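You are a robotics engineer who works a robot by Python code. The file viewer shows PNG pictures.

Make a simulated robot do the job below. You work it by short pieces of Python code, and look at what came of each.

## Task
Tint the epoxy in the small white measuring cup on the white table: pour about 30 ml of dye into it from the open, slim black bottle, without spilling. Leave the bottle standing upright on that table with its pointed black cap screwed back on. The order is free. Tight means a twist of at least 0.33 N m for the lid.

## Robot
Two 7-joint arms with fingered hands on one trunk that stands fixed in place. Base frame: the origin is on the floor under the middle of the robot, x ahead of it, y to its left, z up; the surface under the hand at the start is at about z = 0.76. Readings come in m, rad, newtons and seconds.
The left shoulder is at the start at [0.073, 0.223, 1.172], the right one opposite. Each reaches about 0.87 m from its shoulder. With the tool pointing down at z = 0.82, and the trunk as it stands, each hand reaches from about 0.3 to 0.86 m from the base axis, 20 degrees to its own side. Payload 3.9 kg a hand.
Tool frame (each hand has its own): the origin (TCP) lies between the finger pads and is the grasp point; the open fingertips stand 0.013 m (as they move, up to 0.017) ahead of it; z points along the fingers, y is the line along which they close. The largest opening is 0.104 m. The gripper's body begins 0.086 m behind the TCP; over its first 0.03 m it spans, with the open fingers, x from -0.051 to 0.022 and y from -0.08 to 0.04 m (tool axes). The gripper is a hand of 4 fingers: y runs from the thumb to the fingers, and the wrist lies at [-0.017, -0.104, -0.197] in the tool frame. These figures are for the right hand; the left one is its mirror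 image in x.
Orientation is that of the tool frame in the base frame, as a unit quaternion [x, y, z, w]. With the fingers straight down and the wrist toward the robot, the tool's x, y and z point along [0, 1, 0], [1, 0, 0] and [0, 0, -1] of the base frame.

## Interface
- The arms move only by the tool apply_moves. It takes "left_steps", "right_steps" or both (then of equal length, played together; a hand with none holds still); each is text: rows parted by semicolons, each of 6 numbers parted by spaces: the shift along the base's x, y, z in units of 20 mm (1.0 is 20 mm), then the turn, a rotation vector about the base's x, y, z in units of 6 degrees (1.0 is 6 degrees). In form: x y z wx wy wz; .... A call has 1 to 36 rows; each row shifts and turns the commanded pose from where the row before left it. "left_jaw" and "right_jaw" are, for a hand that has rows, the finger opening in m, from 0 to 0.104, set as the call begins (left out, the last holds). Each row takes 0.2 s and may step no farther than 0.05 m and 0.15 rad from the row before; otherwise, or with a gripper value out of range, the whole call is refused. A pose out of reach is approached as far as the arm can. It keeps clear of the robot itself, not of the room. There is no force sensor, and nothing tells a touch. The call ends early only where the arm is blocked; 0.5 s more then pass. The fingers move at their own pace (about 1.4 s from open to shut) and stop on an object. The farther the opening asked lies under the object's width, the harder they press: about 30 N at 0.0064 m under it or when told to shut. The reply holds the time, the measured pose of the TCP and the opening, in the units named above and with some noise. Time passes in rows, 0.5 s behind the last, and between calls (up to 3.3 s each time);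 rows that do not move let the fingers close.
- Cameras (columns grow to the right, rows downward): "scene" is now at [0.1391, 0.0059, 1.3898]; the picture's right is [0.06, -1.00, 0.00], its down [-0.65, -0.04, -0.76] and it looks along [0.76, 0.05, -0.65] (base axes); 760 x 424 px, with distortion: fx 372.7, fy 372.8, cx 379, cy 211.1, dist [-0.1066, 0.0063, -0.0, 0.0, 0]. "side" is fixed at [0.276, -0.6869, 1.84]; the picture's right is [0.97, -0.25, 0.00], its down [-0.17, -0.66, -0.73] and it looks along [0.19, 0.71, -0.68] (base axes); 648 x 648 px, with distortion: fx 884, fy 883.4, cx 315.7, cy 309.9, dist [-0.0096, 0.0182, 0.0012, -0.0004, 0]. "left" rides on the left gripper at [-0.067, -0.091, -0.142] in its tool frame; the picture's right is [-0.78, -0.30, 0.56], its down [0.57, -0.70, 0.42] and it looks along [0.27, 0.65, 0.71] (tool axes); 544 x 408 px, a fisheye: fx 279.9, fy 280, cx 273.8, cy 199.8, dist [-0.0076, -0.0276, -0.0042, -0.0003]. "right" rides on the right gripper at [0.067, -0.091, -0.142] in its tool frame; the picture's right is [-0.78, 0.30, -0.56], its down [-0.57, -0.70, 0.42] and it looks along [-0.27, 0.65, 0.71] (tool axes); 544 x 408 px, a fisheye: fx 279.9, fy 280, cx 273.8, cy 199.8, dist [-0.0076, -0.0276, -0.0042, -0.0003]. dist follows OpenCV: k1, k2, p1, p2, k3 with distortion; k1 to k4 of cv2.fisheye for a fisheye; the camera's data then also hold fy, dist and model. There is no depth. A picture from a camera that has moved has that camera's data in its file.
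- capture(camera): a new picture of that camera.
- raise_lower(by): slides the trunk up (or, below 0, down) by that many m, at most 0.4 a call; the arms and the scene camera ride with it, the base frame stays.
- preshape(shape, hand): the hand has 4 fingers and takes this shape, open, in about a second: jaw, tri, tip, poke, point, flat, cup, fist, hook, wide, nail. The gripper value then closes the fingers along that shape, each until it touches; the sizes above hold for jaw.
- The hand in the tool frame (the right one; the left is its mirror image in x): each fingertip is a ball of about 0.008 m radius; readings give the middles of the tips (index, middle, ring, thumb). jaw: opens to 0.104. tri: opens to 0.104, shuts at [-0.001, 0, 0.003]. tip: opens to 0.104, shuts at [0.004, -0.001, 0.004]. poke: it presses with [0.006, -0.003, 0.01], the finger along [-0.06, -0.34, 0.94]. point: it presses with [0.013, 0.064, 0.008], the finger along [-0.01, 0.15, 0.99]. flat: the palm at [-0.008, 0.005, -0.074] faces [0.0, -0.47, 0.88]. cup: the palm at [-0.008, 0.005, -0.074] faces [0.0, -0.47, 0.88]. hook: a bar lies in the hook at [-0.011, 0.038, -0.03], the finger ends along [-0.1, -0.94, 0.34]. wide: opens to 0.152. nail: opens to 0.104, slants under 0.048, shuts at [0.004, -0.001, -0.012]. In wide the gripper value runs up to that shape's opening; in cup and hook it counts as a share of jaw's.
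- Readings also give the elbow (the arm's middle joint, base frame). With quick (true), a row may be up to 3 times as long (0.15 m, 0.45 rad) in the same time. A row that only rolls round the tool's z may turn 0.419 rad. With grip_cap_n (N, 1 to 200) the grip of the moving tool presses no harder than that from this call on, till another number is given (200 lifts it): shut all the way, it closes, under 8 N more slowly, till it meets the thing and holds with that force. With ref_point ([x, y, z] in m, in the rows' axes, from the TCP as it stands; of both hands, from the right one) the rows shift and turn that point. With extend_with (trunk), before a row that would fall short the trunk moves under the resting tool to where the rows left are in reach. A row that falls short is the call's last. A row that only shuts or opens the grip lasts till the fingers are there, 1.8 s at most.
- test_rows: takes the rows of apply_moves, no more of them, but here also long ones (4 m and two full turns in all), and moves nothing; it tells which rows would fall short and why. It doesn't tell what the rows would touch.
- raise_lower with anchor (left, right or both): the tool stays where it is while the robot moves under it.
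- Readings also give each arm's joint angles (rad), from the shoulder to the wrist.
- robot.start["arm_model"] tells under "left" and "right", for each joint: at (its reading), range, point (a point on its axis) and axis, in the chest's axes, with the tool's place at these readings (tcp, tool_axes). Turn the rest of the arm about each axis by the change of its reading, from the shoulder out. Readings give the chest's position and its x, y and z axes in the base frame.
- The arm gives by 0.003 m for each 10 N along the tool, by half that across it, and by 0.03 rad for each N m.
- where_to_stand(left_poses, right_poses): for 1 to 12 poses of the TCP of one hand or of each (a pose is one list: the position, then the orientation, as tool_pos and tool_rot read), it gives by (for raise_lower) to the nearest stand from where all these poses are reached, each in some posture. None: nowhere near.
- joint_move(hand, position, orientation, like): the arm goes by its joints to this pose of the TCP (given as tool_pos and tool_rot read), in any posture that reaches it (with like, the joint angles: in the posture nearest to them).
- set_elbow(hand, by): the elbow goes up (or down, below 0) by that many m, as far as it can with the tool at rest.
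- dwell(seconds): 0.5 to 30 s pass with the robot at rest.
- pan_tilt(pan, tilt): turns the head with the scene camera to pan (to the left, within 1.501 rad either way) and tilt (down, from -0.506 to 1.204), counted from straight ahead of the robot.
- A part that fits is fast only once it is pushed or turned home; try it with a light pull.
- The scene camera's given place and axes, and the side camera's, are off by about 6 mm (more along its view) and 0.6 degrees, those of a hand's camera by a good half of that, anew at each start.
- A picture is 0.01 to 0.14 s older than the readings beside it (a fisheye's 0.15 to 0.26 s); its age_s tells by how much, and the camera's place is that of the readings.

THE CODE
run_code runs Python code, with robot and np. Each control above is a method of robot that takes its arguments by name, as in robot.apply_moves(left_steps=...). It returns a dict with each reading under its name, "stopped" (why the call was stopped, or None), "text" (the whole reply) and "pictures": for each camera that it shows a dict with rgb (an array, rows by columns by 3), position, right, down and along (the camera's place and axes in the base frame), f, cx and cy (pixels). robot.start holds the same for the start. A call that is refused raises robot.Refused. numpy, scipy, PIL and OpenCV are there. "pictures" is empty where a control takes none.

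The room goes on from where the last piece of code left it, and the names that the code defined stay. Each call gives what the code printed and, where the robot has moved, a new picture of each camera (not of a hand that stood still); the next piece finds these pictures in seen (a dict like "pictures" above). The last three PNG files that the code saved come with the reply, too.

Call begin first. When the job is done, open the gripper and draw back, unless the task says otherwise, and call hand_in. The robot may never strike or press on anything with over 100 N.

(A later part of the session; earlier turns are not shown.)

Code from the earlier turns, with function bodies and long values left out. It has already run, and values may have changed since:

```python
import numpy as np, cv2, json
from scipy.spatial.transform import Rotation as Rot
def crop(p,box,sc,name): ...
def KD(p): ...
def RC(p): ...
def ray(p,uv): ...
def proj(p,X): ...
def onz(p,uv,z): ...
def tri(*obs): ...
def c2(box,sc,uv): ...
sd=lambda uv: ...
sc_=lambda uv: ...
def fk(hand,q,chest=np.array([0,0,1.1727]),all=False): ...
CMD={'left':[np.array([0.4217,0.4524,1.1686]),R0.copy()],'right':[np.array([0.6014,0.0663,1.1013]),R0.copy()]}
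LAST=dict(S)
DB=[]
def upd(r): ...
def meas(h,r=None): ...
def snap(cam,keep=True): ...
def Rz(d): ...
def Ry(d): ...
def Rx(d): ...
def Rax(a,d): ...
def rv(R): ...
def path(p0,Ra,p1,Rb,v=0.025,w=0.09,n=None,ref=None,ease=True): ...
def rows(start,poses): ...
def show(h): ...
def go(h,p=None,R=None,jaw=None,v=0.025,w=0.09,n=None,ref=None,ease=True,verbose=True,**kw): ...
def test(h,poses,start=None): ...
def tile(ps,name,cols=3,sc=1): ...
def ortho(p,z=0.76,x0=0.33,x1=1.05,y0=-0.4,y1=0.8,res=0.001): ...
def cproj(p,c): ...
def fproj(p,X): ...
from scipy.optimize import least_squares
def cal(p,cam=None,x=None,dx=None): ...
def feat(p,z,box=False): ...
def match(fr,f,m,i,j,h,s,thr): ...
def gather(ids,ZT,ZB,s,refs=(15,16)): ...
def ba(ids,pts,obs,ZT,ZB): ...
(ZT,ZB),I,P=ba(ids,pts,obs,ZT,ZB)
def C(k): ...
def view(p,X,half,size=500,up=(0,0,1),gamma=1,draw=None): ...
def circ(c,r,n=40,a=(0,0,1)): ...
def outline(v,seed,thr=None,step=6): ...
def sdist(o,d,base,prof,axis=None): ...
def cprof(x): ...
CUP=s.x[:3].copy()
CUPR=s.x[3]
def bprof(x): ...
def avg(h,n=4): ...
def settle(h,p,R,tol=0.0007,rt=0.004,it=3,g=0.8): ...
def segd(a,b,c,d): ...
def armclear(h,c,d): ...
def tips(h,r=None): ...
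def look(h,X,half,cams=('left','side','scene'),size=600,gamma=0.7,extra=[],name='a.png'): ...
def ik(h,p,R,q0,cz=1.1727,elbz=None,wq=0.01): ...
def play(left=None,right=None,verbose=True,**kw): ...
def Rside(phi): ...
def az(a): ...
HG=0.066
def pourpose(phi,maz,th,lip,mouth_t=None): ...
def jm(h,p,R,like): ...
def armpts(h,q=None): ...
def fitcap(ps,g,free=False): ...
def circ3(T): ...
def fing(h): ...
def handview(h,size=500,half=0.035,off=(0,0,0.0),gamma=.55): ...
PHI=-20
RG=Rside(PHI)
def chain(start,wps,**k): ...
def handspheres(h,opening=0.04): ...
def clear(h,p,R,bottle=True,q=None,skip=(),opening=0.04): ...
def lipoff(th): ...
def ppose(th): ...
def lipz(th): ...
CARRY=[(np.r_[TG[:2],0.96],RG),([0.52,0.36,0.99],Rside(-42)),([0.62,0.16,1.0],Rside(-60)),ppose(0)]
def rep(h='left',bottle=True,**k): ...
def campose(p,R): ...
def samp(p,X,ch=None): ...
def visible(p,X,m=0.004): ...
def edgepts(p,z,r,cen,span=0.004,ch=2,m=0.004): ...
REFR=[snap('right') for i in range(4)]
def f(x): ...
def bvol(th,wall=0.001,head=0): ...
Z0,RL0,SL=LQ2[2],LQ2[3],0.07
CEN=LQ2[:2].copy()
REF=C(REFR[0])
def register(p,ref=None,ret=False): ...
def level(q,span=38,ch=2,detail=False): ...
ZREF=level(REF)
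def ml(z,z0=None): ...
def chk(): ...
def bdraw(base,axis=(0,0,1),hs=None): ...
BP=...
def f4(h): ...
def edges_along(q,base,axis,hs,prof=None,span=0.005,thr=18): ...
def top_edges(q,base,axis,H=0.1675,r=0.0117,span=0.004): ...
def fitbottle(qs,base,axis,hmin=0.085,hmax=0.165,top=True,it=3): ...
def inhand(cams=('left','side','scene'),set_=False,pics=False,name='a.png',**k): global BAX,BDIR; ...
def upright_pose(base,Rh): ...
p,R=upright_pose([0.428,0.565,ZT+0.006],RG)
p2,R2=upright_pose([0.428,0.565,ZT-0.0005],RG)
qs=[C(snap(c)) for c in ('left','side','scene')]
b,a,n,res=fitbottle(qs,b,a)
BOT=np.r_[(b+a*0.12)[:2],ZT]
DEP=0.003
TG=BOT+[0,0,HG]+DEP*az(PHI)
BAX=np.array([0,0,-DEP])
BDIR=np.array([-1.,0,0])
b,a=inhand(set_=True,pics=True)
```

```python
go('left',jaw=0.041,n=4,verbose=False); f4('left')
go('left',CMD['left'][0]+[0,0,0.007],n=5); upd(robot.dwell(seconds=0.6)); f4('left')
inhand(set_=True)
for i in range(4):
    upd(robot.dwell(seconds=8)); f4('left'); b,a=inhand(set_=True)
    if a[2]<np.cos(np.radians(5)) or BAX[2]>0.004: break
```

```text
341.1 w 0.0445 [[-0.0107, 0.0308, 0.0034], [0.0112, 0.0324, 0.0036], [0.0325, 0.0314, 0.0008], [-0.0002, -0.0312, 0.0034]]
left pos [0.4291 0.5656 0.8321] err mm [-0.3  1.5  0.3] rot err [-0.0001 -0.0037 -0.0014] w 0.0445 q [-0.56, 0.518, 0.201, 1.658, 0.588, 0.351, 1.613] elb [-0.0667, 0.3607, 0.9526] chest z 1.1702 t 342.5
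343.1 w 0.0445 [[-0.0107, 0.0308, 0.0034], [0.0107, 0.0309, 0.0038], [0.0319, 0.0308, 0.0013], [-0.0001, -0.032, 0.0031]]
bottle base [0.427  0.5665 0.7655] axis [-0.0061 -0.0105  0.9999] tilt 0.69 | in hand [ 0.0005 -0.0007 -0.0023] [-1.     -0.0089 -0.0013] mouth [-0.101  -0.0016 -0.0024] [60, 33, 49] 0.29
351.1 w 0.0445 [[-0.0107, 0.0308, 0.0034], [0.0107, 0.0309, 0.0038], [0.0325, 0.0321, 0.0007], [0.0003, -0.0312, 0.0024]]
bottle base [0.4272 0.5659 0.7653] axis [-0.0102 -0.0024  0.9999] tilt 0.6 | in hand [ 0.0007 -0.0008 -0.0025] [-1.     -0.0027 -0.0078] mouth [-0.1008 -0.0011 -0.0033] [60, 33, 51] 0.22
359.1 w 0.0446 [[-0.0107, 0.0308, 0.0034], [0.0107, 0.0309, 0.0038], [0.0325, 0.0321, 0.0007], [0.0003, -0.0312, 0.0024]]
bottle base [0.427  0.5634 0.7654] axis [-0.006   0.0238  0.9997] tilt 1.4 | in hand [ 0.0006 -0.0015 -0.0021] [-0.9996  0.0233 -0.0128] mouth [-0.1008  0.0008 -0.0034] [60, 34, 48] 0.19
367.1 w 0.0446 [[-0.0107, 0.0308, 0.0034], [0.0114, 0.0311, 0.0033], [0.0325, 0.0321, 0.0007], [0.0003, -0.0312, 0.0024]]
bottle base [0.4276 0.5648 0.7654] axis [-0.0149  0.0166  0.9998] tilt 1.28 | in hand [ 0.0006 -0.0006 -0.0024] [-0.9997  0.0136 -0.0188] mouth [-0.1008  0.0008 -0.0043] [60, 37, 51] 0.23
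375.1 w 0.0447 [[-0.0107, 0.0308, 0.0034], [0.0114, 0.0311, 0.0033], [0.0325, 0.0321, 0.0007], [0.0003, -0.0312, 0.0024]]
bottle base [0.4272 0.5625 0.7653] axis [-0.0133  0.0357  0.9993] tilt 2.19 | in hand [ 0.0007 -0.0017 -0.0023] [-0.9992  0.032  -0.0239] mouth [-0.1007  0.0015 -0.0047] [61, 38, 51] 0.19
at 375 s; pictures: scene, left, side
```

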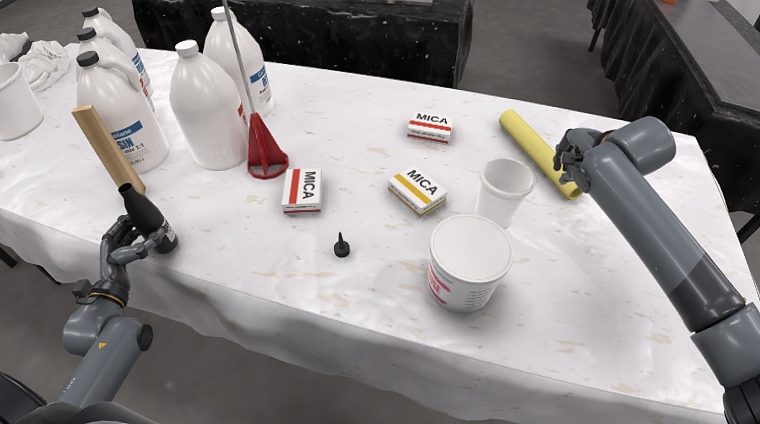

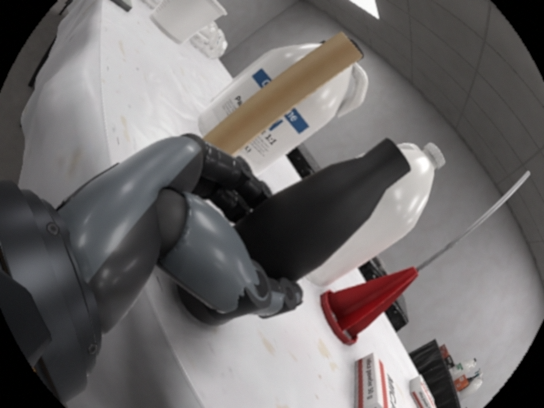

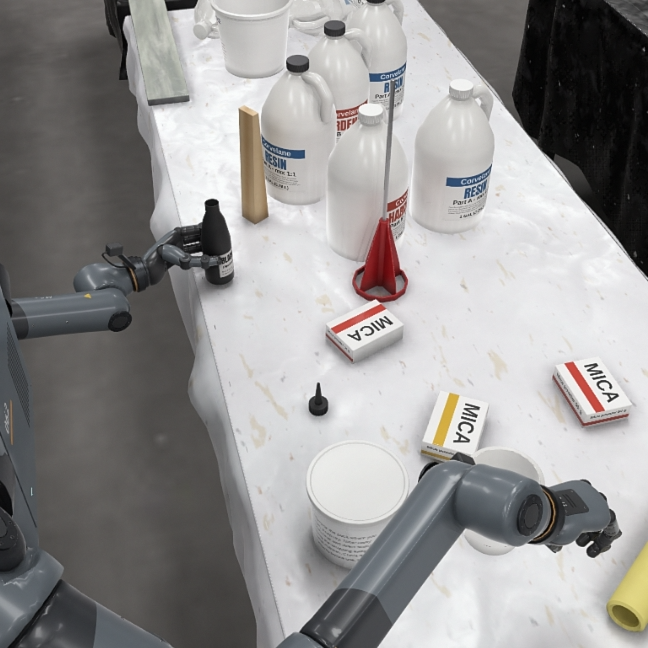

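```python
BDIR=np.array([-1,0.015,-0.024]); BDIR/=np.linalg.norm(BDIR); BAX=np.array([0.0006,-0.0008,-0.0024])
q=[0.48,0.14,-0.42,1.47,0.39,-0.25,1.52]
for th in (0,30,45,60,70,80,90,100):
    p,R=ppose(th); q,e,er,pts=ik('left',p,R,q,1.17); print(th,p,clear('left',p,R,q=q,opening=0.05))
go('left',np.r_[CMD['left'][0][:2],0.95],RG,v=0.018)
for w_ in CARRY[1:3]:
    go('left',*w_,v=0.022); rep(opening=0.05)
go('left',*ppose(0),v=0.022); rep(opening=0.05)
play(left=[ppose(35*s*s*(3-2*s)) for s in np.linspace(0,1,15)[1:]]); upd(robot.dwell(seconds=0.5)); rep(opening=0.05); f4('left')
b,a=inhand(cams=('left','scene','side'),set_=True,pics=True)
q=chk()
```

```text
0 [ 0.7195 -0.0133  0.9991] [('cup', (0.044, 'bottle')), ('tub', (0.067, 'arm')), ('cap', (0.116, 'hand23'))]
30 [ 0.7231 -0.0007  0.9778] [('cup', (0.036, 'bottle')), ('tub', (0.079, 'arm')), ('micaY', (0.119, 'bottle'))]
45 [0.7284 0.0177 0.9511] [('cup', (0.042, 'hand18')), ('tub', (0.072, 'arm')), ('micaY', (0.093, 'bottle'))]
60 [0.7322 0.0311 0.9236] [('cup', (0.031, 'bottle')), ('tub', (0.058, 'arm')), ('micaY', (0.076, 'bottle'))]
70 [0.7338 0.0366 0.9154] [('cup', (0.023, 'bottle')), ('tub', (0.052, 'arm')), ('micaY', (0.077, 'bottle'))]
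80 [0.7346 0.0393 0.9168] [('cup', (0.018, 'bottle')), ('tub', (0.051, 'arm')), ('micaY', (0.087, 'bottle'))]
90 [0.7345 0.039  0.9265] [('cup', (0.019, 'bottle')), ('tub', (0.055, 'arm')), ('micaY', (0.099, 'hand18'))]
100 [0.7336 0.0358 0.9425] [('cup', (0.025, 'bottle')), ('tub', (0.065, 'arm')), ('micaY', (0.115, 'hand18'))]
left pos [0.429  0.5644 0.95  ] err mm [-0.4  0.3  0. ] rot err [ 0.0025 -0.0019 -0.0005] w 0.0448 q [-0.656, 0.49, 0.405, 2.005, 0.59, 0.045, 1.66] elb [-0.0938, 0.3569, 0.9639] chest z 1.1701 t 377.6
left pos [0.5208 0.3612 0.99  ] err mm [0.8 1.2 0. ] rot err [-0.0073 -0.0033 -0.0017] w 0.0447 q [-0.478, 0.546, 0.127, 2.211, 0.552, -0.147, 1.609] elb [-0.0412, 0.37, 0.9423] chest z 1.1702 t 381.3
   clear [('micaR', (0.129, 'bottle')), ('mixer', (0.13, 'hand13')), ('cap', (0.151, 'bottle'))]
left pos [0.6199 0.1624 0.9999] err mm [-0.1  2.4 -0.1] rot err [-0.0056  0.0016  0.0054] w 0.0444 q [-0.014, 0.431, -0.229, 2.032, 0.438, -0.311, 1.576] elb [0.0947, 0.3386, 0.9031] chest z 1.1702 t 385.0
   clear [('cap', (0.123, 'hand22')), ('tub', (0.128, 'bottle')), ('micaY', (0.14, 'bottle'))]
left pos [ 0.7197 -0.0126  1.0001] err mm [0.2 0.7 1. ] rot err [-0.0059 -0.0025  0.0049] w 0.0448 q [0.454, 0.178, -0.408, 1.529, 0.44, -0.281, 1.473] elb [0.2284, 0.2501, 0.9239] chest z 1.1702 t 388.3
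   clear [('cup', (0.045, 'bottle')), ('tub', (0.07, 'arm')), ('cap', (0.116, 'hand23'))]
left pos [0.7258 0.0066 0.967 ] err mm [ 0.8  0.7 -1.3] rot err [-0.0042  0.0053  0.0039] w 0.0444 q [0.524, 0.351, -0.536, 1.538, 0.227, -0.417, 1.306] elb [0.2453, 0.2932, 0.9449] chest z 1.1698 t 391.6
   clear [('cup', (0.041, 'bottle')), ('tub', (0.078, 'arm')), ('micaY', (0.108, 'bottle'))]
392.1 w 0.0443 [[-0.0107, 0.0308, 0.0034], [0.0112, 0.0309, 0.0031], [0.0315, 0.0317, 0.0005], [0.0001, -0.031, 0.0026]]
bottle base [0.7362 0.0427 0.9142] axis [-0.1677 -0.5289  0.8319] tilt 33.7 | in hand [-0.001   0.0004 -0.0023] [-0.9987  0.0084 -0.0503] mouth [-0.1023  0.0012 -0.0074] [41, 60, 22] 0.37
t 392.1 level mm 0.39 ml 2.0 raw 4.5 17 0.09
at 392 s; pictures: scene, left, side, a.png
```

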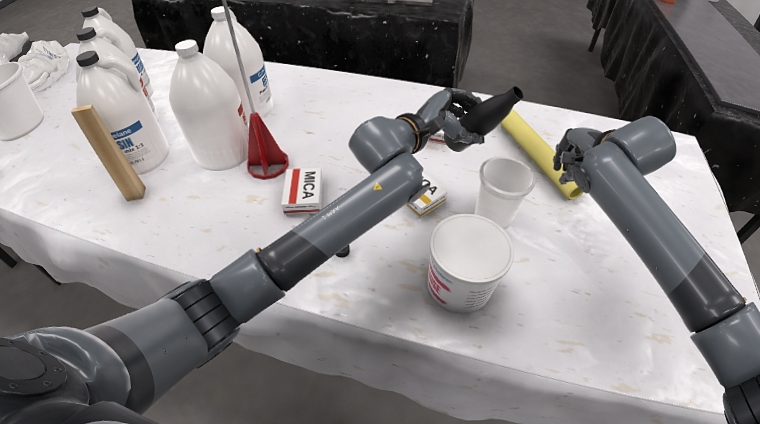

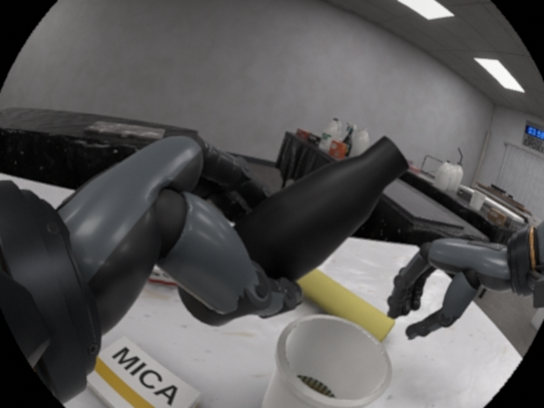

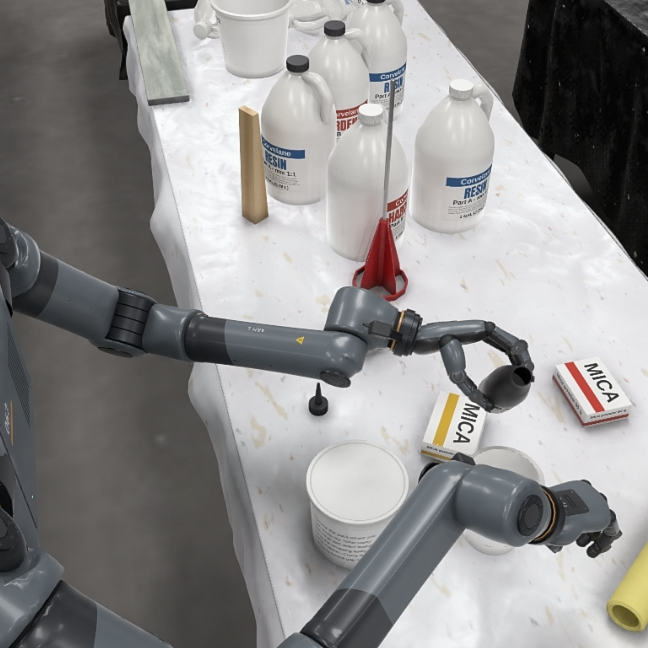

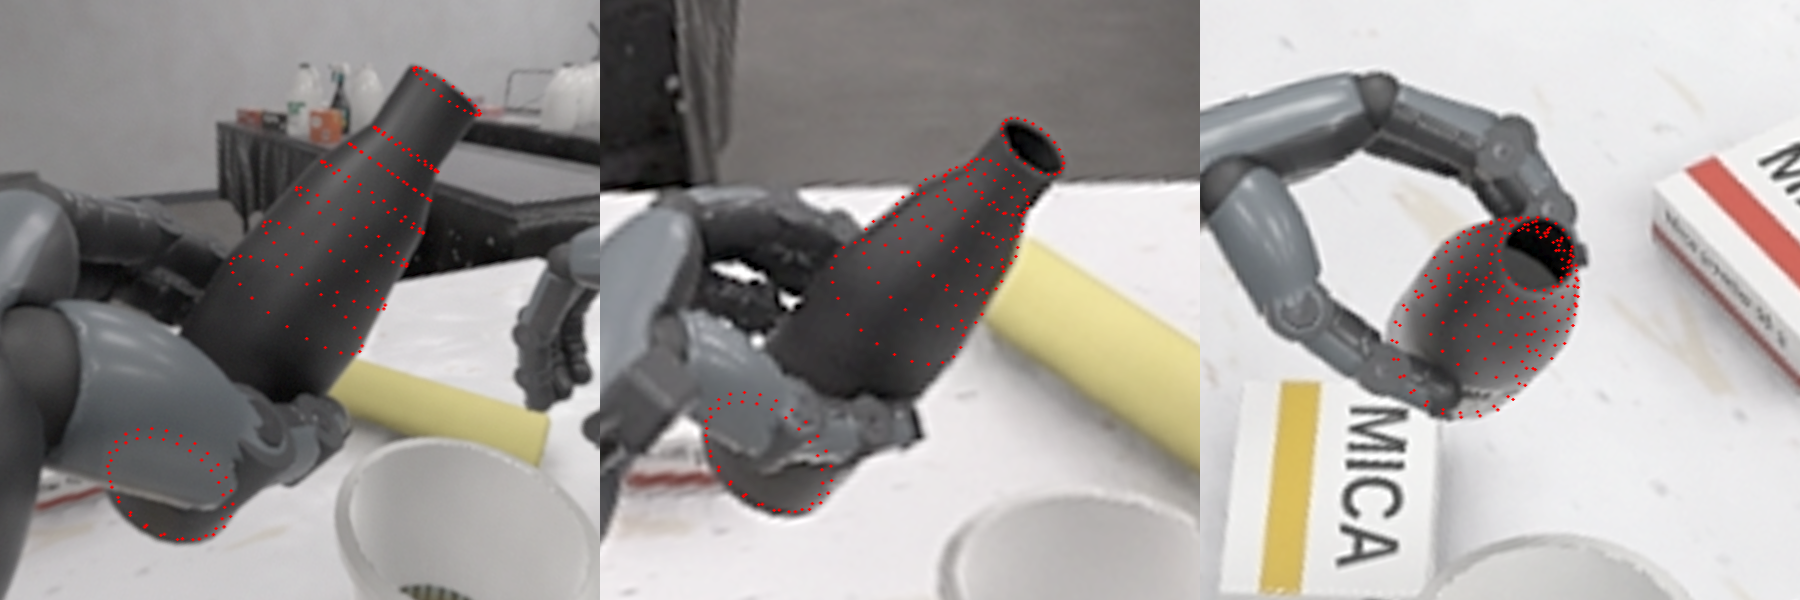

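```python
RI=[p['id'] for p in DB if p['cam']=='right' and p['id']>=REFR[0]['id']]; print(RI)
def unwrap(q,span=50,z0=-0.012,z1=0.02,n=200):
    d=CEN-REF['position'][:2]; a0=np.degrees(np.arctan2(d[1],d[0])); zs=np.linspace(Z0+z1,Z0+z0,n); A=np.radians(np.linspace(a0+span,a0-span,500))
    r=RL0+SL*(zs-Z0); X=np.stack([CEN[0]+r[:,None]*np.cos(A),CEN[1]+r[:,None]*np.sin(A),zs[:,None]+0*A],-1)
    uv=fproj(q,X).astype(np.float32); return cv2.remap(q['rgb'],uv[...,0],uv[...,1],cv2.INTER_CUBIC)
def rimedge(q):
    d=CEN-REF['position'][:2]; a0=np.degrees(np.arctan2(d[1],d[0]))+180; rr=np.linspace(CUPR-0.003,CUPR+0.003,61); o=[]
    for a in np.arange(a0-22,a0+22.1,1):
        g=samp(q,CUP+rr[:,None]*az(a),2); hi=np.median(g[-10:]); lo=np.median(g[:10])
        if hi-lo<60: continue
        t=(hi+lo)/2; k=np.where(g<t)[0][-1]; o.append(rr[k]+1e-4*(t-g[k])/(g[k+1]-g[k]))
    return float(np.median(o))
ims=[]
for k in [RI[0]]+RI[4:]:
    q=register(DB[k]); o=level(q,detail=True)
    print(k,DB[k]['r']['clock'],'pos',q['position'],'lvl',round((level(q)-ZREF)*1000,2),'median all',round((np.median(o[:,1])-ZREF)*1000,2),'rim',round((rimedge(q)-CUPR)*1000,2),'raw rim',round((rimedge(C(k))-CUPR)*1000,2),np.median(o[:,2:],0))
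    ims.append(unwrap(q))
tile(ims,'a.png',cols=2,sc=1.6)
```

```text
[55, 56, 57, 58, 59, 60, 61, 140]
Traceback (most recent call last):
  File "code51", line 17, in <module>
    print(k,DB[k]['r']['clock'],'pos',q['position'],'lvl',round((level(q)-ZREF)*1000,2),'median all',round((np.median(o[:,1])-ZREF)*1000,2),'rim',round((rimedge(q)-CUPR)*1000,2),'raw rim',round((rimedge(C(k))-CUPR)*1000,2),np.median(o[:,2:],0))
            ~~~~~~~~~~^^^^^^^^^
KeyError: 'clock'
at 392 s; pictures: none, as the robot has not moved
```

```python
ims=[]
for k in [RI[0]]+RI[4:]:
    q=register(DB[k]); o=level(q,detail=True)
    print(k,'pos',q['position'],'lvl',round((level(q)-ZREF)*1000,2),'median all',round((np.median(o[:,1])-ZREF)*1000,2),'rim',round((rimedge(q)-CUPR)*1000,2),'raw rim',round((rimedge(C(k))-CUPR)*1000,2),np.median(o[:,2:],0))
    ims.append(unwrap(q))
tile(ims,'a.png',cols=2,sc=1.6)
```

```text
55 pos [ 0.6133 -0.1341  1.0123] lvl 0.03 median all -0.07 rim 0.32 raw rim 0.34 [ 82.0992 183.9969]
59 pos [ 0.6135 -0.1342  1.0123] lvl 0.26 median all 0.14 rim 0.21 raw rim 0.05 [ 81.8222 181.6709]
60 pos [ 0.6132 -0.134   1.012 ] lvl -0.57 median all -0.58 rim 0.65 raw rim 0.4 [ 87.6501 192.3079]
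61 pos [ 0.6134 -0.1338  1.012 ] lvl -0.36 median all -0.42 rim 0.53 raw rim 0.36 [ 80.5769 179.6795]
140 pos [ 0.6142 -0.1337  1.0126] lvl 0.39 median all 0.26 rim -0.01 raw rim -0.22 [ 76.0914 174.    ]
at 392 s; pictures: a.png
```

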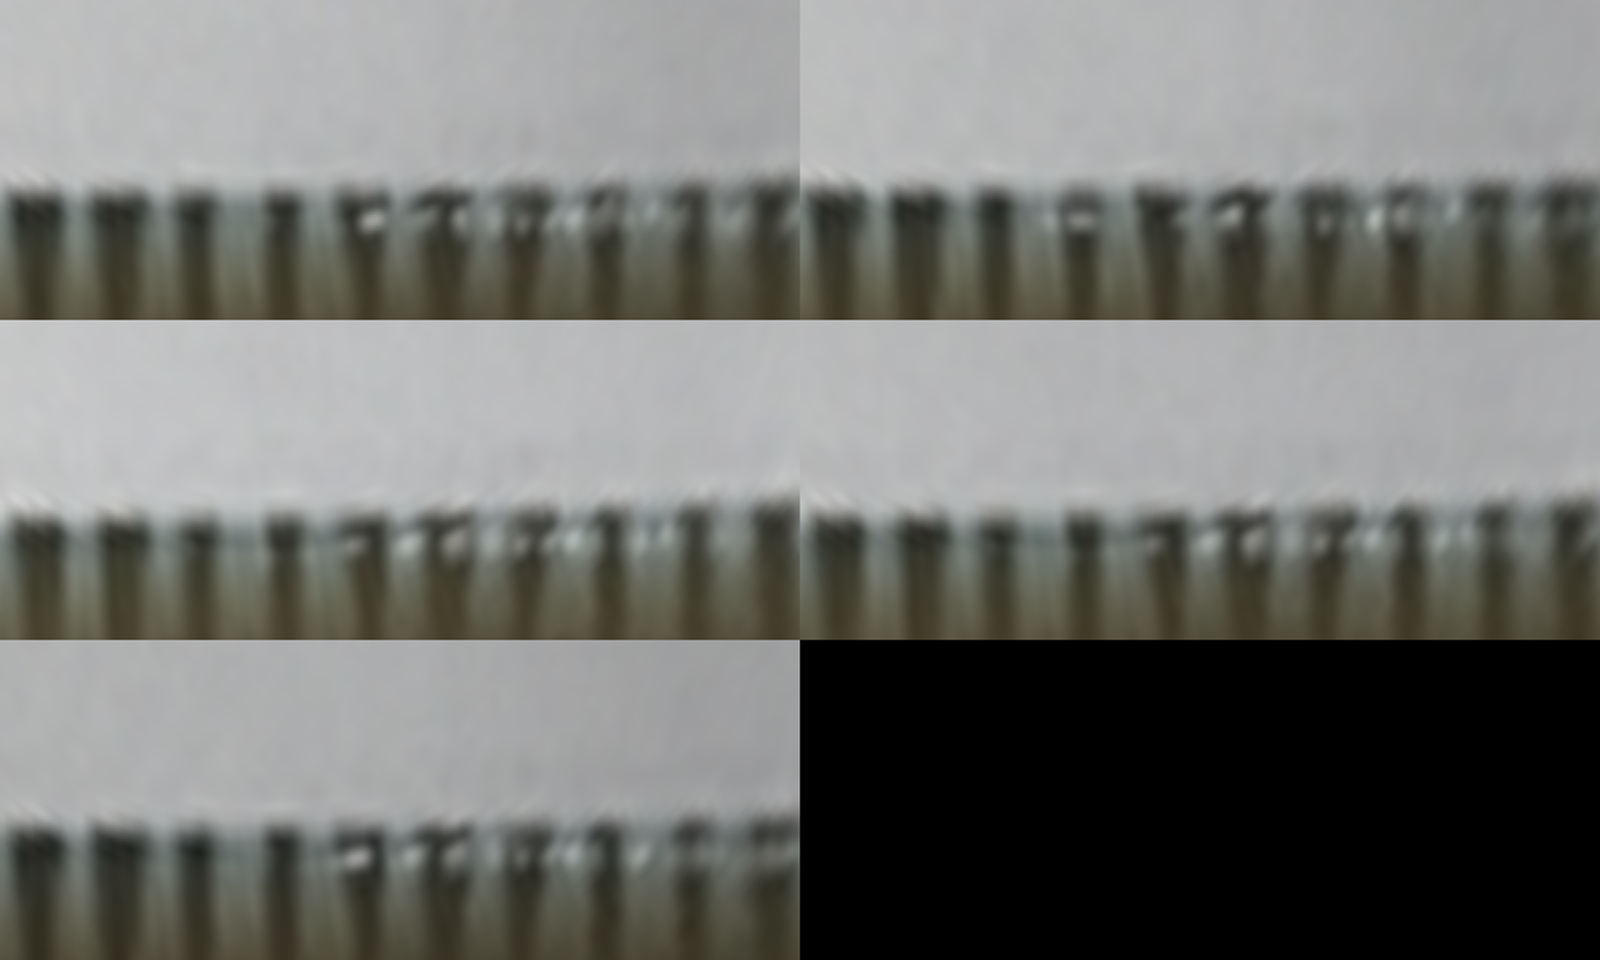

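```python
RIM0=rimedge(REF)
def wallgrid():
    d=CEN-REF['position'][:2]; a0=np.degrees(np.arctan2(d[1],d[0])); zs=np.linspace(Z0+0.025,0.872,40); A=np.radians(np.linspace(a0-70,a0+70,240))
    r=RL0+SL*(zs-Z0); return np.stack([CEN[0]+r[:,None]*np.cos(A),CEN[1]+r[:,None]*np.sin(A),zs[:,None]+0*A],-1)
WG=wallgrid(); LG=np.r_[CEN,Z0]+0.018*az(35)+np.array([[x,y,0] for x in(-.004,0,.004) for y in (-.004,0,.004)])
from scipy.ndimage import median_filter
def read(keep=True):
    p=snap('right',keep); q=register(p); z=level(q)+1.45*(rimedge(q)-RIM0)
    g=samp(q,WG); rel=g/median_filter(g,size=(1,61),mode='nearest'); st=1-rel.min(1)
    col=np.array([samp(q,LG,c).mean() for c in range(3)])
    return dict(ml=ml(z),stream=float(np.median(st)),smax=float(st.max()),col=col,q=q,t=LAST['clock'])
def tiltnow():
    p,R=meas('left'); return np.degrees(np.arccos((R@BDIR)[2]))
def pr1(th,d): print('t %.1f th %.1f (is %.1f) ml %.1f stream %.2f %.2f col'%(d['t'],th,tiltnow(),d['ml'],d['stream'],d['smax']),np.round(d['col']))
TH=34.0
def tilt(th,n=2):
    global TH
    P=[ppose(t) for t in np.linspace(TH,th,n+1)[1:]]; play(left=P,verbose=False); TH=th
d=read(); pr1(TH,d); COL0=d['col']; flow=False
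for th in list(np.arange(37,67.1,3)):
    tilt(th); d=read(); pr1(th,d)
    if d['smax']>0.2 or d['ml']>2.5 or d['col'][0]<0.8*COL0[0]:
        flow=True; pl=snap('left'); tilt(th-6); break
print('flow',flow); rep(opening=0.05)
if not flow: upd(robot.dwell(seconds=0.5)); d=read(); pr1(TH,d)
b,a=inhand(cams=('left','scene','right'),pics=True)
```

```text
t 392.1 th 34.0 (is 33.7) ml -0.4 stream 0.02 0.02 col [78. 69. 45.]
t 393.0 th 37.0 (is 36.7) ml -0.1 stream 0.01 0.02 col [78. 70. 45.]
t 393.9 th 40.0 (is 39.6) ml -0.6 stream 0.01 0.02 col [77. 69. 44.]
t 394.8 th 43.0 (is 42.7) ml -0.5 stream 0.01 0.02 col [76. 67. 43.]
t 395.7 th 46.0 (is 45.8) ml -0.1 stream 0.01 0.03 col [75. 67. 43.]
t 396.6 th 49.0 (is 48.7) ml -0.4 stream 0.01 0.02 col [77. 68. 44.]
t 397.5 th 52.0 (is 51.8) ml -1.1 stream 0.01 0.02 col [84. 74. 48.]
t 398.4 th 55.0 (is 54.8) ml -0.1 stream 0.01 0.02 col [76. 68. 43.]
t 399.3 th 58.0 (is 57.9) ml -0.4 stream 0.01 0.02 col [77. 69. 44.]
t 400.4 th 61.0 (is 60.8) ml -0.1 stream 0.01 0.02 col [81. 72. 46.]
t 401.3 th 64.0 (is 63.7) ml -0.4 stream 0.01 0.02 col [80. 71. 46.]
t 402.2 th 67.0 (is 66.5) ml -0.3 stream 0.01 0.02 col [79. 70. 45.]
flow False
   clear [('cup', (0.026, 'bottle')), ('tub', (0.054, 'arm')), ('micaY', (0.076, 'bottle'))]
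t 402.7 th 67.0 (is 66.5) ml -0.5 stream 0.01 0.02 col [78. 69. 44.]
bottle base [0.7297 0.1035 0.9005] axis [-0.1365 -0.9253  0.3539] tilt 69.27 | in hand [-0.0008 -0.007  -0.0143] [-0.995   0.0819  0.0577] mouth [-0.1018  0.0013 -0.0085] [37, 55, 13] 0.17
at 403 s; pictures: scene, left, side, a.png
```

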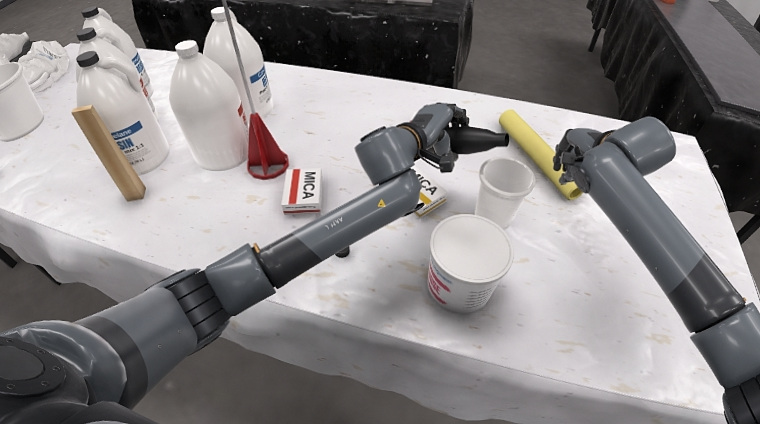

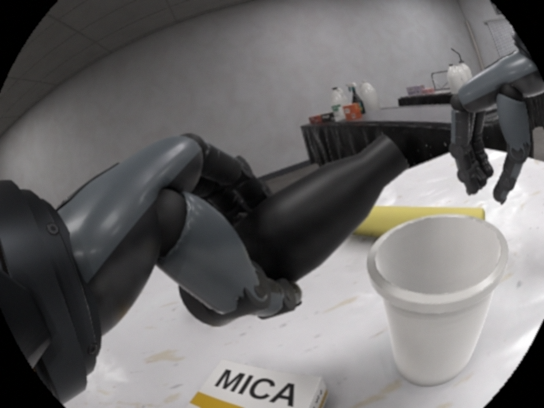

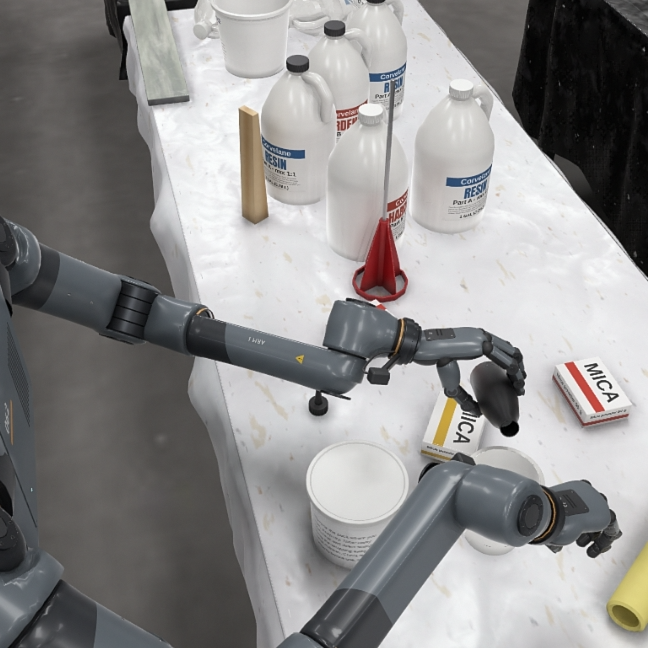

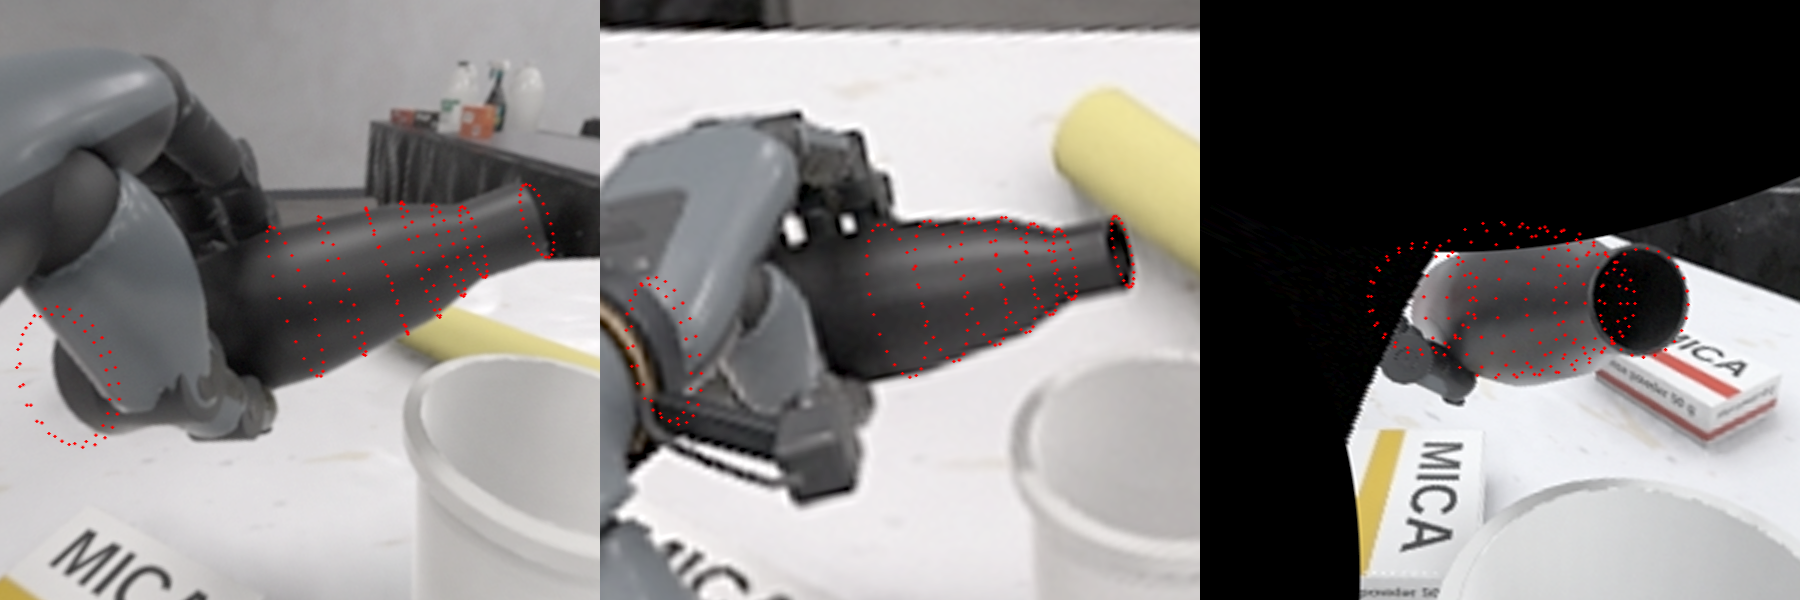

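```python
def fitmouth(cams=('left','scene','side'),set_=True,pics=False,name='a.png'):
    global BDIR,BAX
    qs=[C(snap(c)) for c in cams]; p,R=meas('left'); ax_t=BDIR.copy(); g=BAX.copy(); G0=np.array([0,0,-0.0023])
    for it in range(3):
        base=p+R@(g-ax_t*HG); axis=R@ax_t
        O=[(q,ray(q,u)) for q in qs for u in [np.vstack([edges_along(q,base,axis,np.arange(0.09,0.165,0.003)),top_edges(q,base,axis)])] if len(u)]
        def un(x):
            a=np.array([-1,x[3],x[4]]);a/=np.linalg.norm(a); return x[:3],a
        def f(x):
            g_,a=un(x); b=p+R@(g_-a*HG)
            e=np.concatenate([sdist(q['position'],d,b,BP,R@a)/(np.linalg.norm(q['position']-p)/q['f']*0.3) for q,d in O])
            return np.r_[np.sign(e)*np.sqrt(np.log1p(e*e)),(g_-G0)/np.array([0.001,0.0002,0.0004])]
        s=least_squares(f,np.r_[g,ax_t[1:]/-ax_t[0]],x_scale=[.001]*3+[.01]*2,jac='3-point'); g,ax_t=un(s.x)
    base=p+R@(g-ax_t*HG); axis=R@ax_t
    print('in hand',g,ax_t,'tilt',round(np.degrees(np.arccos(axis[2])),2),'mouth',base+axis*0.1675,[len(d) for q,d in O])
    if set_: BAX,BDIR=g,ax_t
    if pics: tile([view(q,base+axis*0.09,0.1,600,gamma=.7,draw=bdraw(base,axis)) for q in qs],name,cols=len(qs))
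    return base,axis
fitmouth(set_=False)
flow=False; LOG=[]
for th in list(np.arange(68.2,84,1.2)):
    tilt(th); d=read(); pr1(th,d); LOG.append((th,d))
    if d['smax']>0.2 or d['ml']>2.5 or d['col'][0]<0.8*COL0[0]:
        flow=True; pl=snap('left'); tilt(th-5); break
print('flow',flow); rep(opening=0.05)
for i in range(2):
    upd(robot.dwell(seconds=0.5)); d=read(); pr1(TH,d); LOG.append((TH,d))
tile([view(x['q'],np.r_[CUP[:2],0.87],0.085,600) for t,x in LOG[-4:]]+([view(C(pl),np.r_[CUP[:2],0.9],0.08,600)] if flow else []),'a.png')
fitmouth(set_=False,pics=True,name='b.png')
```

```text
in hand [-0.0008 -0.0002 -0.0034] [-0.9979  0.0039 -0.0642] tilt 66.05 mouth [ 0.7052 -0.0511  0.9604] [38, 55, 43]
t 403.6 th 68.2 (is 67.6) ml -0.3 stream 0.01 0.02 col [87. 78. 50.]
t 404.5 th 69.4 (is 69.0) ml -0.9 stream 0.01 0.02 col [74. 66. 42.]
t 405.4 th 70.6 (is 70.3) ml -0.7 stream 0.01 0.02 col [76. 67. 43.]
t 406.3 th 71.8 (is 71.6) ml -0.6 stream 0.01 0.02 col [79. 70. 45.]
t 407.2 th 73.0 (is 72.6) ml -0.7 stream 0.01 0.02 col [76. 68. 43.]
t 408.3 th 74.2 (is 74.0) ml -0.9 stream 0.01 0.02 col [75. 66. 42.]
t 409.2 th 75.4 (is 75.0) ml -0.5 stream 0.01 0.02 col [78. 69. 44.]
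t 410.5 th 76.6 (is 76.2) ml -0.6 stream 0.01 0.02 col [73. 65. 41.]
t 411.9 th 77.8 (is 77.3) ml -0.7 stream 0.01 0.02 col [76. 67. 43.]
t 413.2 th 79.0 (is 78.7) ml -0.6 stream 0.01 0.02 col [80. 71. 46.]
t 414.3 th 80.2 (is 79.6) ml -0.3 stream 0.01 0.02 col [71. 63. 39.]
t 415.3 th 81.4 (is 81.1) ml -0.7 stream 0.01 0.02 col [82. 72. 46.]
t 416.5 th 82.6 (is 82.4) ml -0.7 stream 0.01 0.02 col [77. 69. 44.]
t 417.6 th 83.8 (is 83.4) ml -0.6 stream 0.01 0.02 col [75. 67. 42.]
flow False
   clear [('cup', (0.018, 'bottle')), ('tub', (0.051, 'arm')), ('micaY', (0.091, 'hand18'))]
t 418.6 th 83.8 (is 83.5) ml -0.7 stream 0.01 0.02 col [74. 65. 41.]
t 419.1 th 83.8 (is 83.5) ml -0.4 stream 0.02 0.02 col [73. 65. 41.]
in hand [-0.0011 -0.0006 -0.0028] [-0.9986  0.0057 -0.0527] tilt 83.48 mouth [ 0.7051 -0.0552  0.9323] [42, 60, 59]
at 419 s; pictures: scene, left, side, a.png, b.png
```

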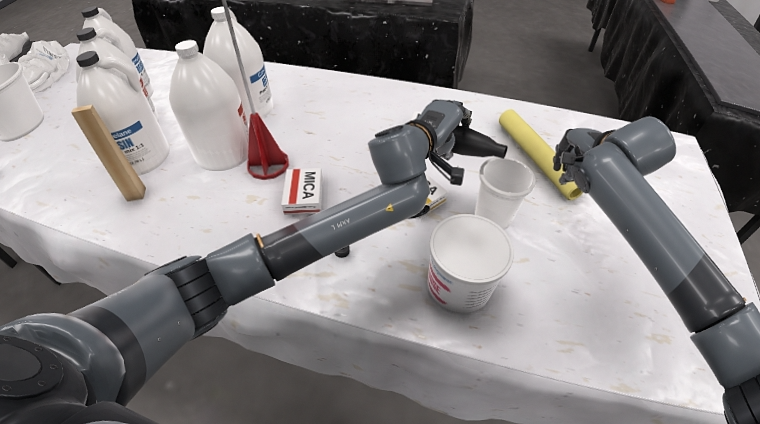

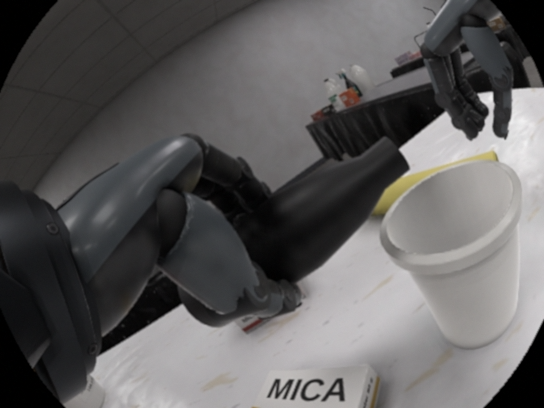

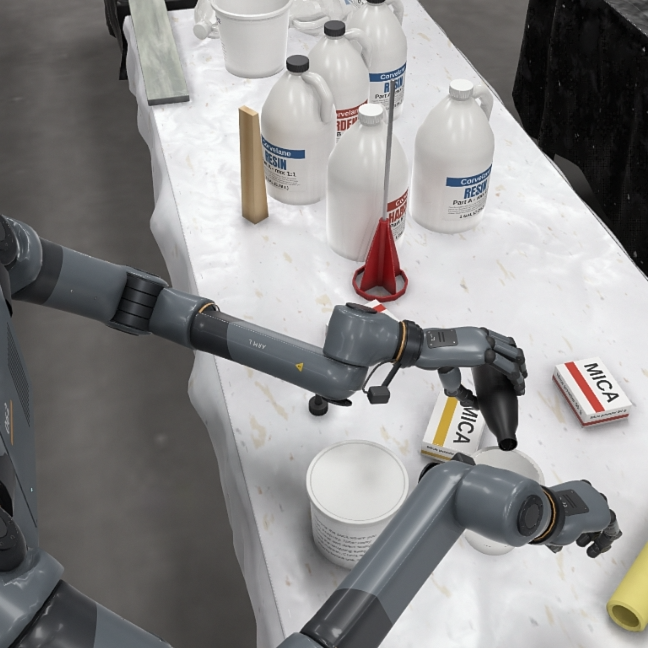

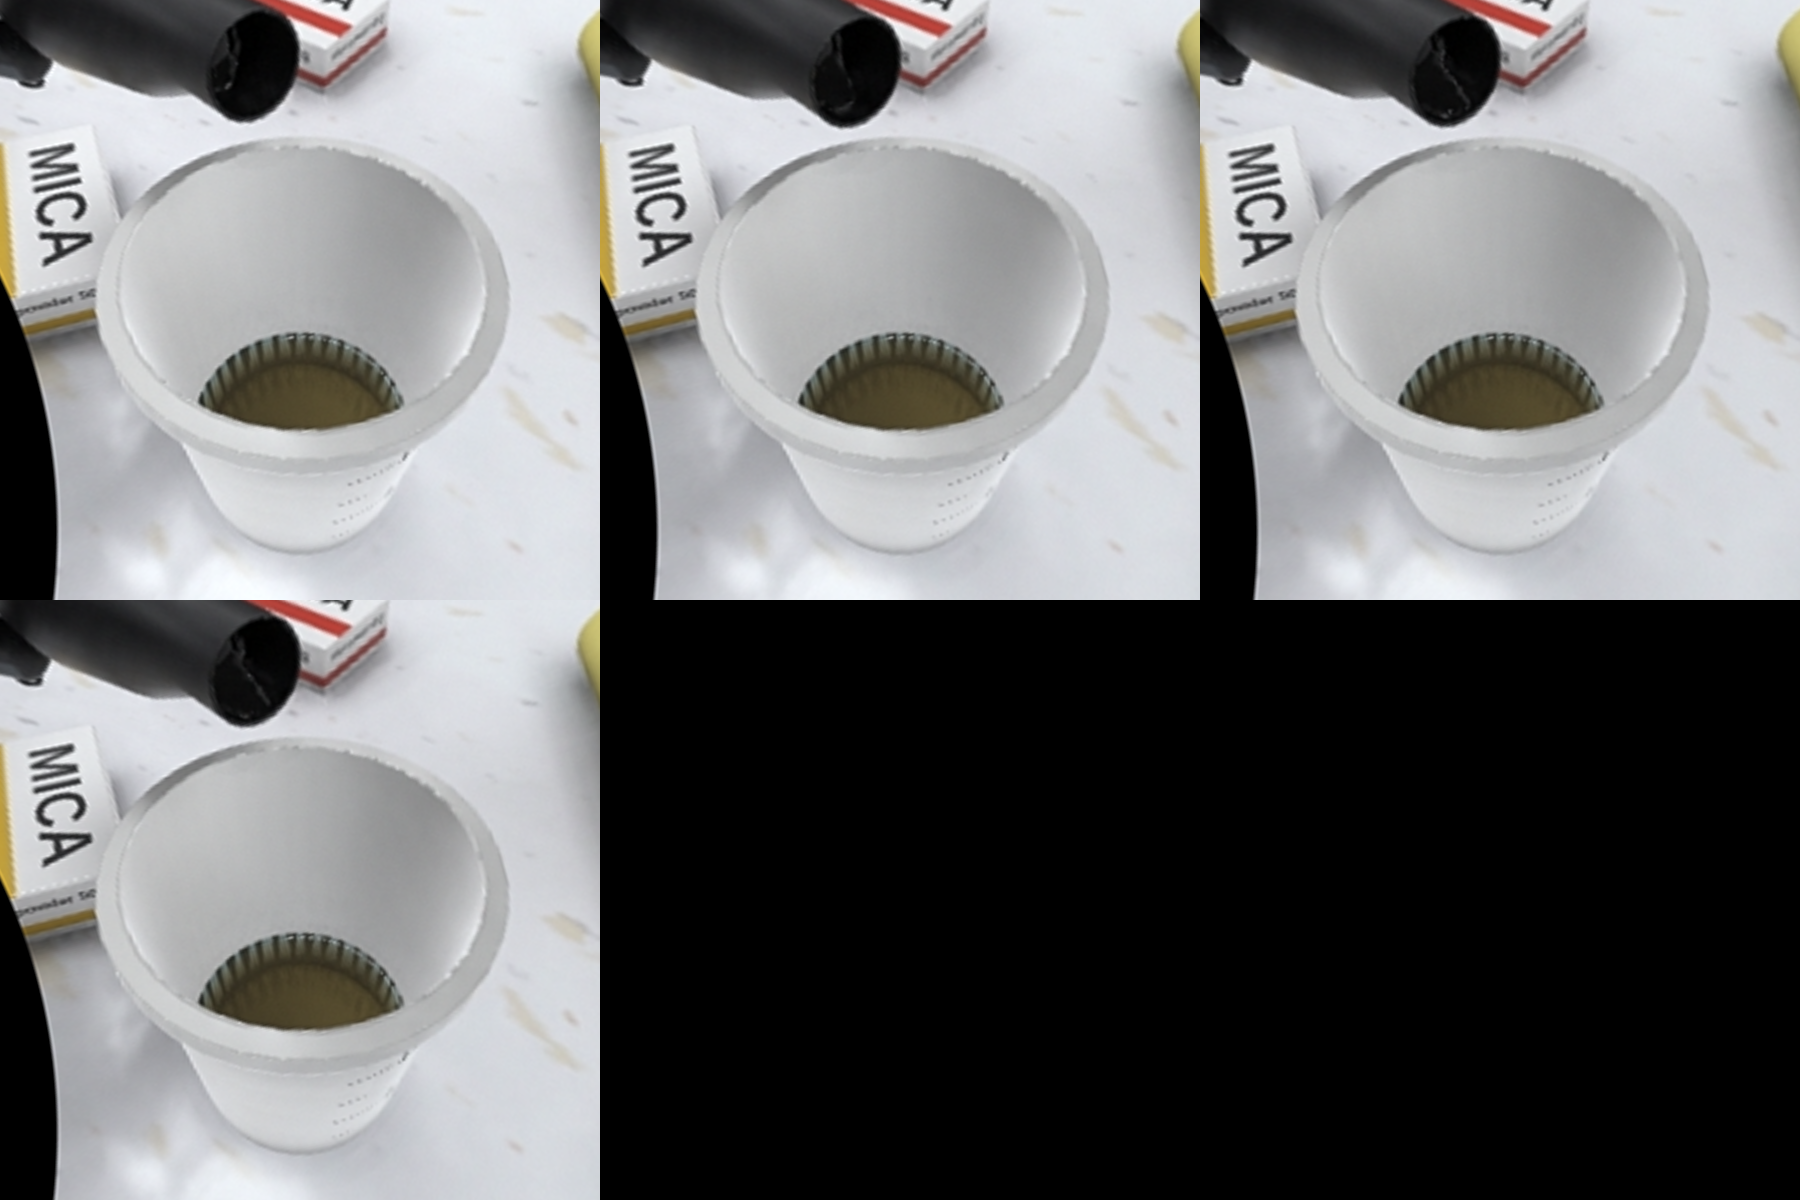

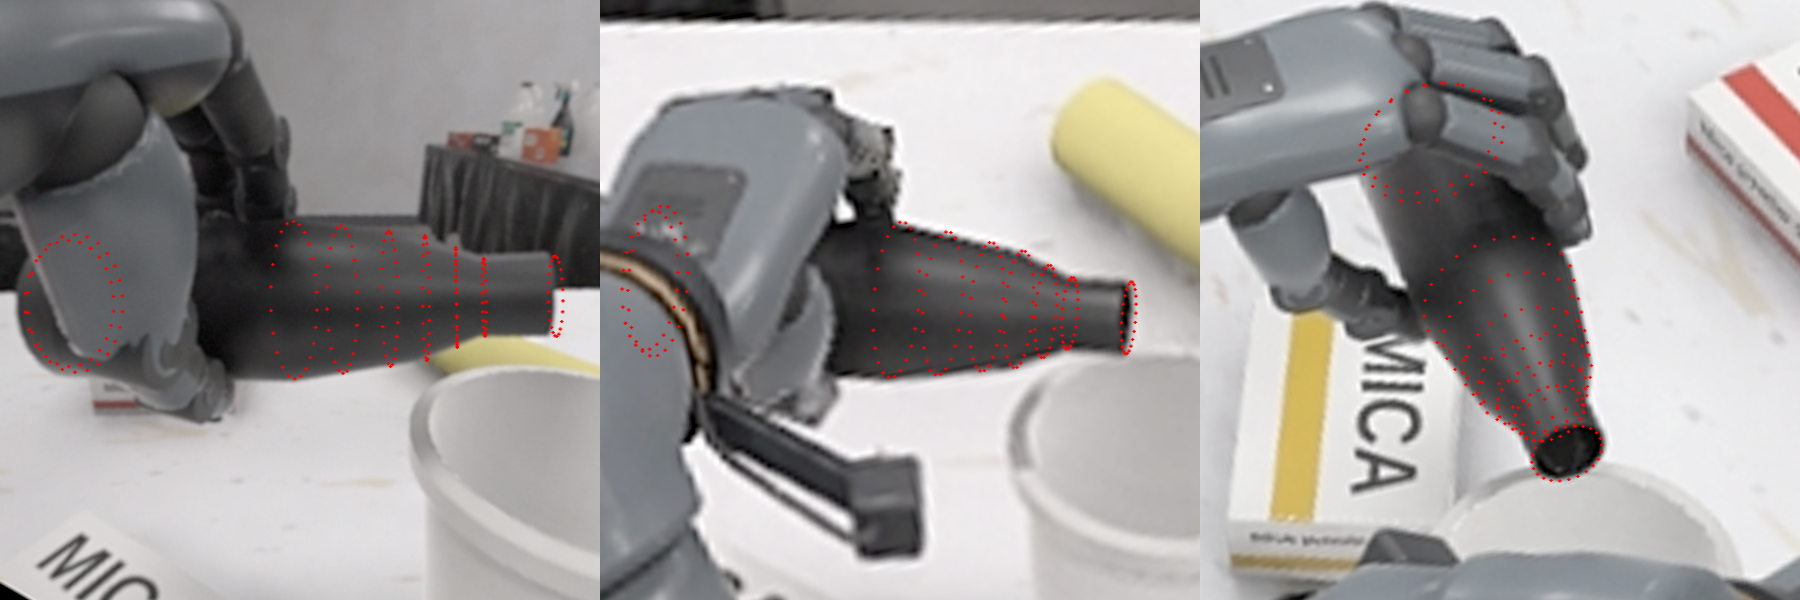

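```python
ML0=-0.6; flow=False; LOG=[]
for th in list(np.arange(84.4,93,0.6)):
    tilt(th,1); d=read(); pr1(th,d); LOG.append((th,d))
    if d['smax']>0.15 or d['ml']>2.0 or d['col'][0]<0.7*COL0[0]:
        flow=True; pl=snap('left'); tilt(th-4); break
print('flow',flow)
for i in range(3):
    d=read(); pr1(TH,d); LOG.append((TH,d)); upd(robot.dwell(seconds=0.5))
tile([view(x['q'],np.r_[CUP[:2],0.87],0.085,600) for t,x in LOG[-5:]]+([view(C(pl),np.r_[CUP[:2],0.9],0.08,600)] if flow else []),'a.png')
```

```text
t 419.6 th 84.4 (is 84.0) ml -6.5 stream 0.01 0.38 col [100.  87.  59.]
flow True
t 421.3 th 80.4 (is 80.2) ml -7.1 stream 0.01 0.35 col [119. 109.  91.]
t 422.3 th 80.4 (is 80.3) ml -15.2 stream 0.01 0.02 col [142. 135. 123.]
t 423.3 th 80.4 (is 80.3) ml -7.2 stream 0.01 0.02 col [127. 118.  99.]
at 424 s; pictures: scene, left, side, a.png
```

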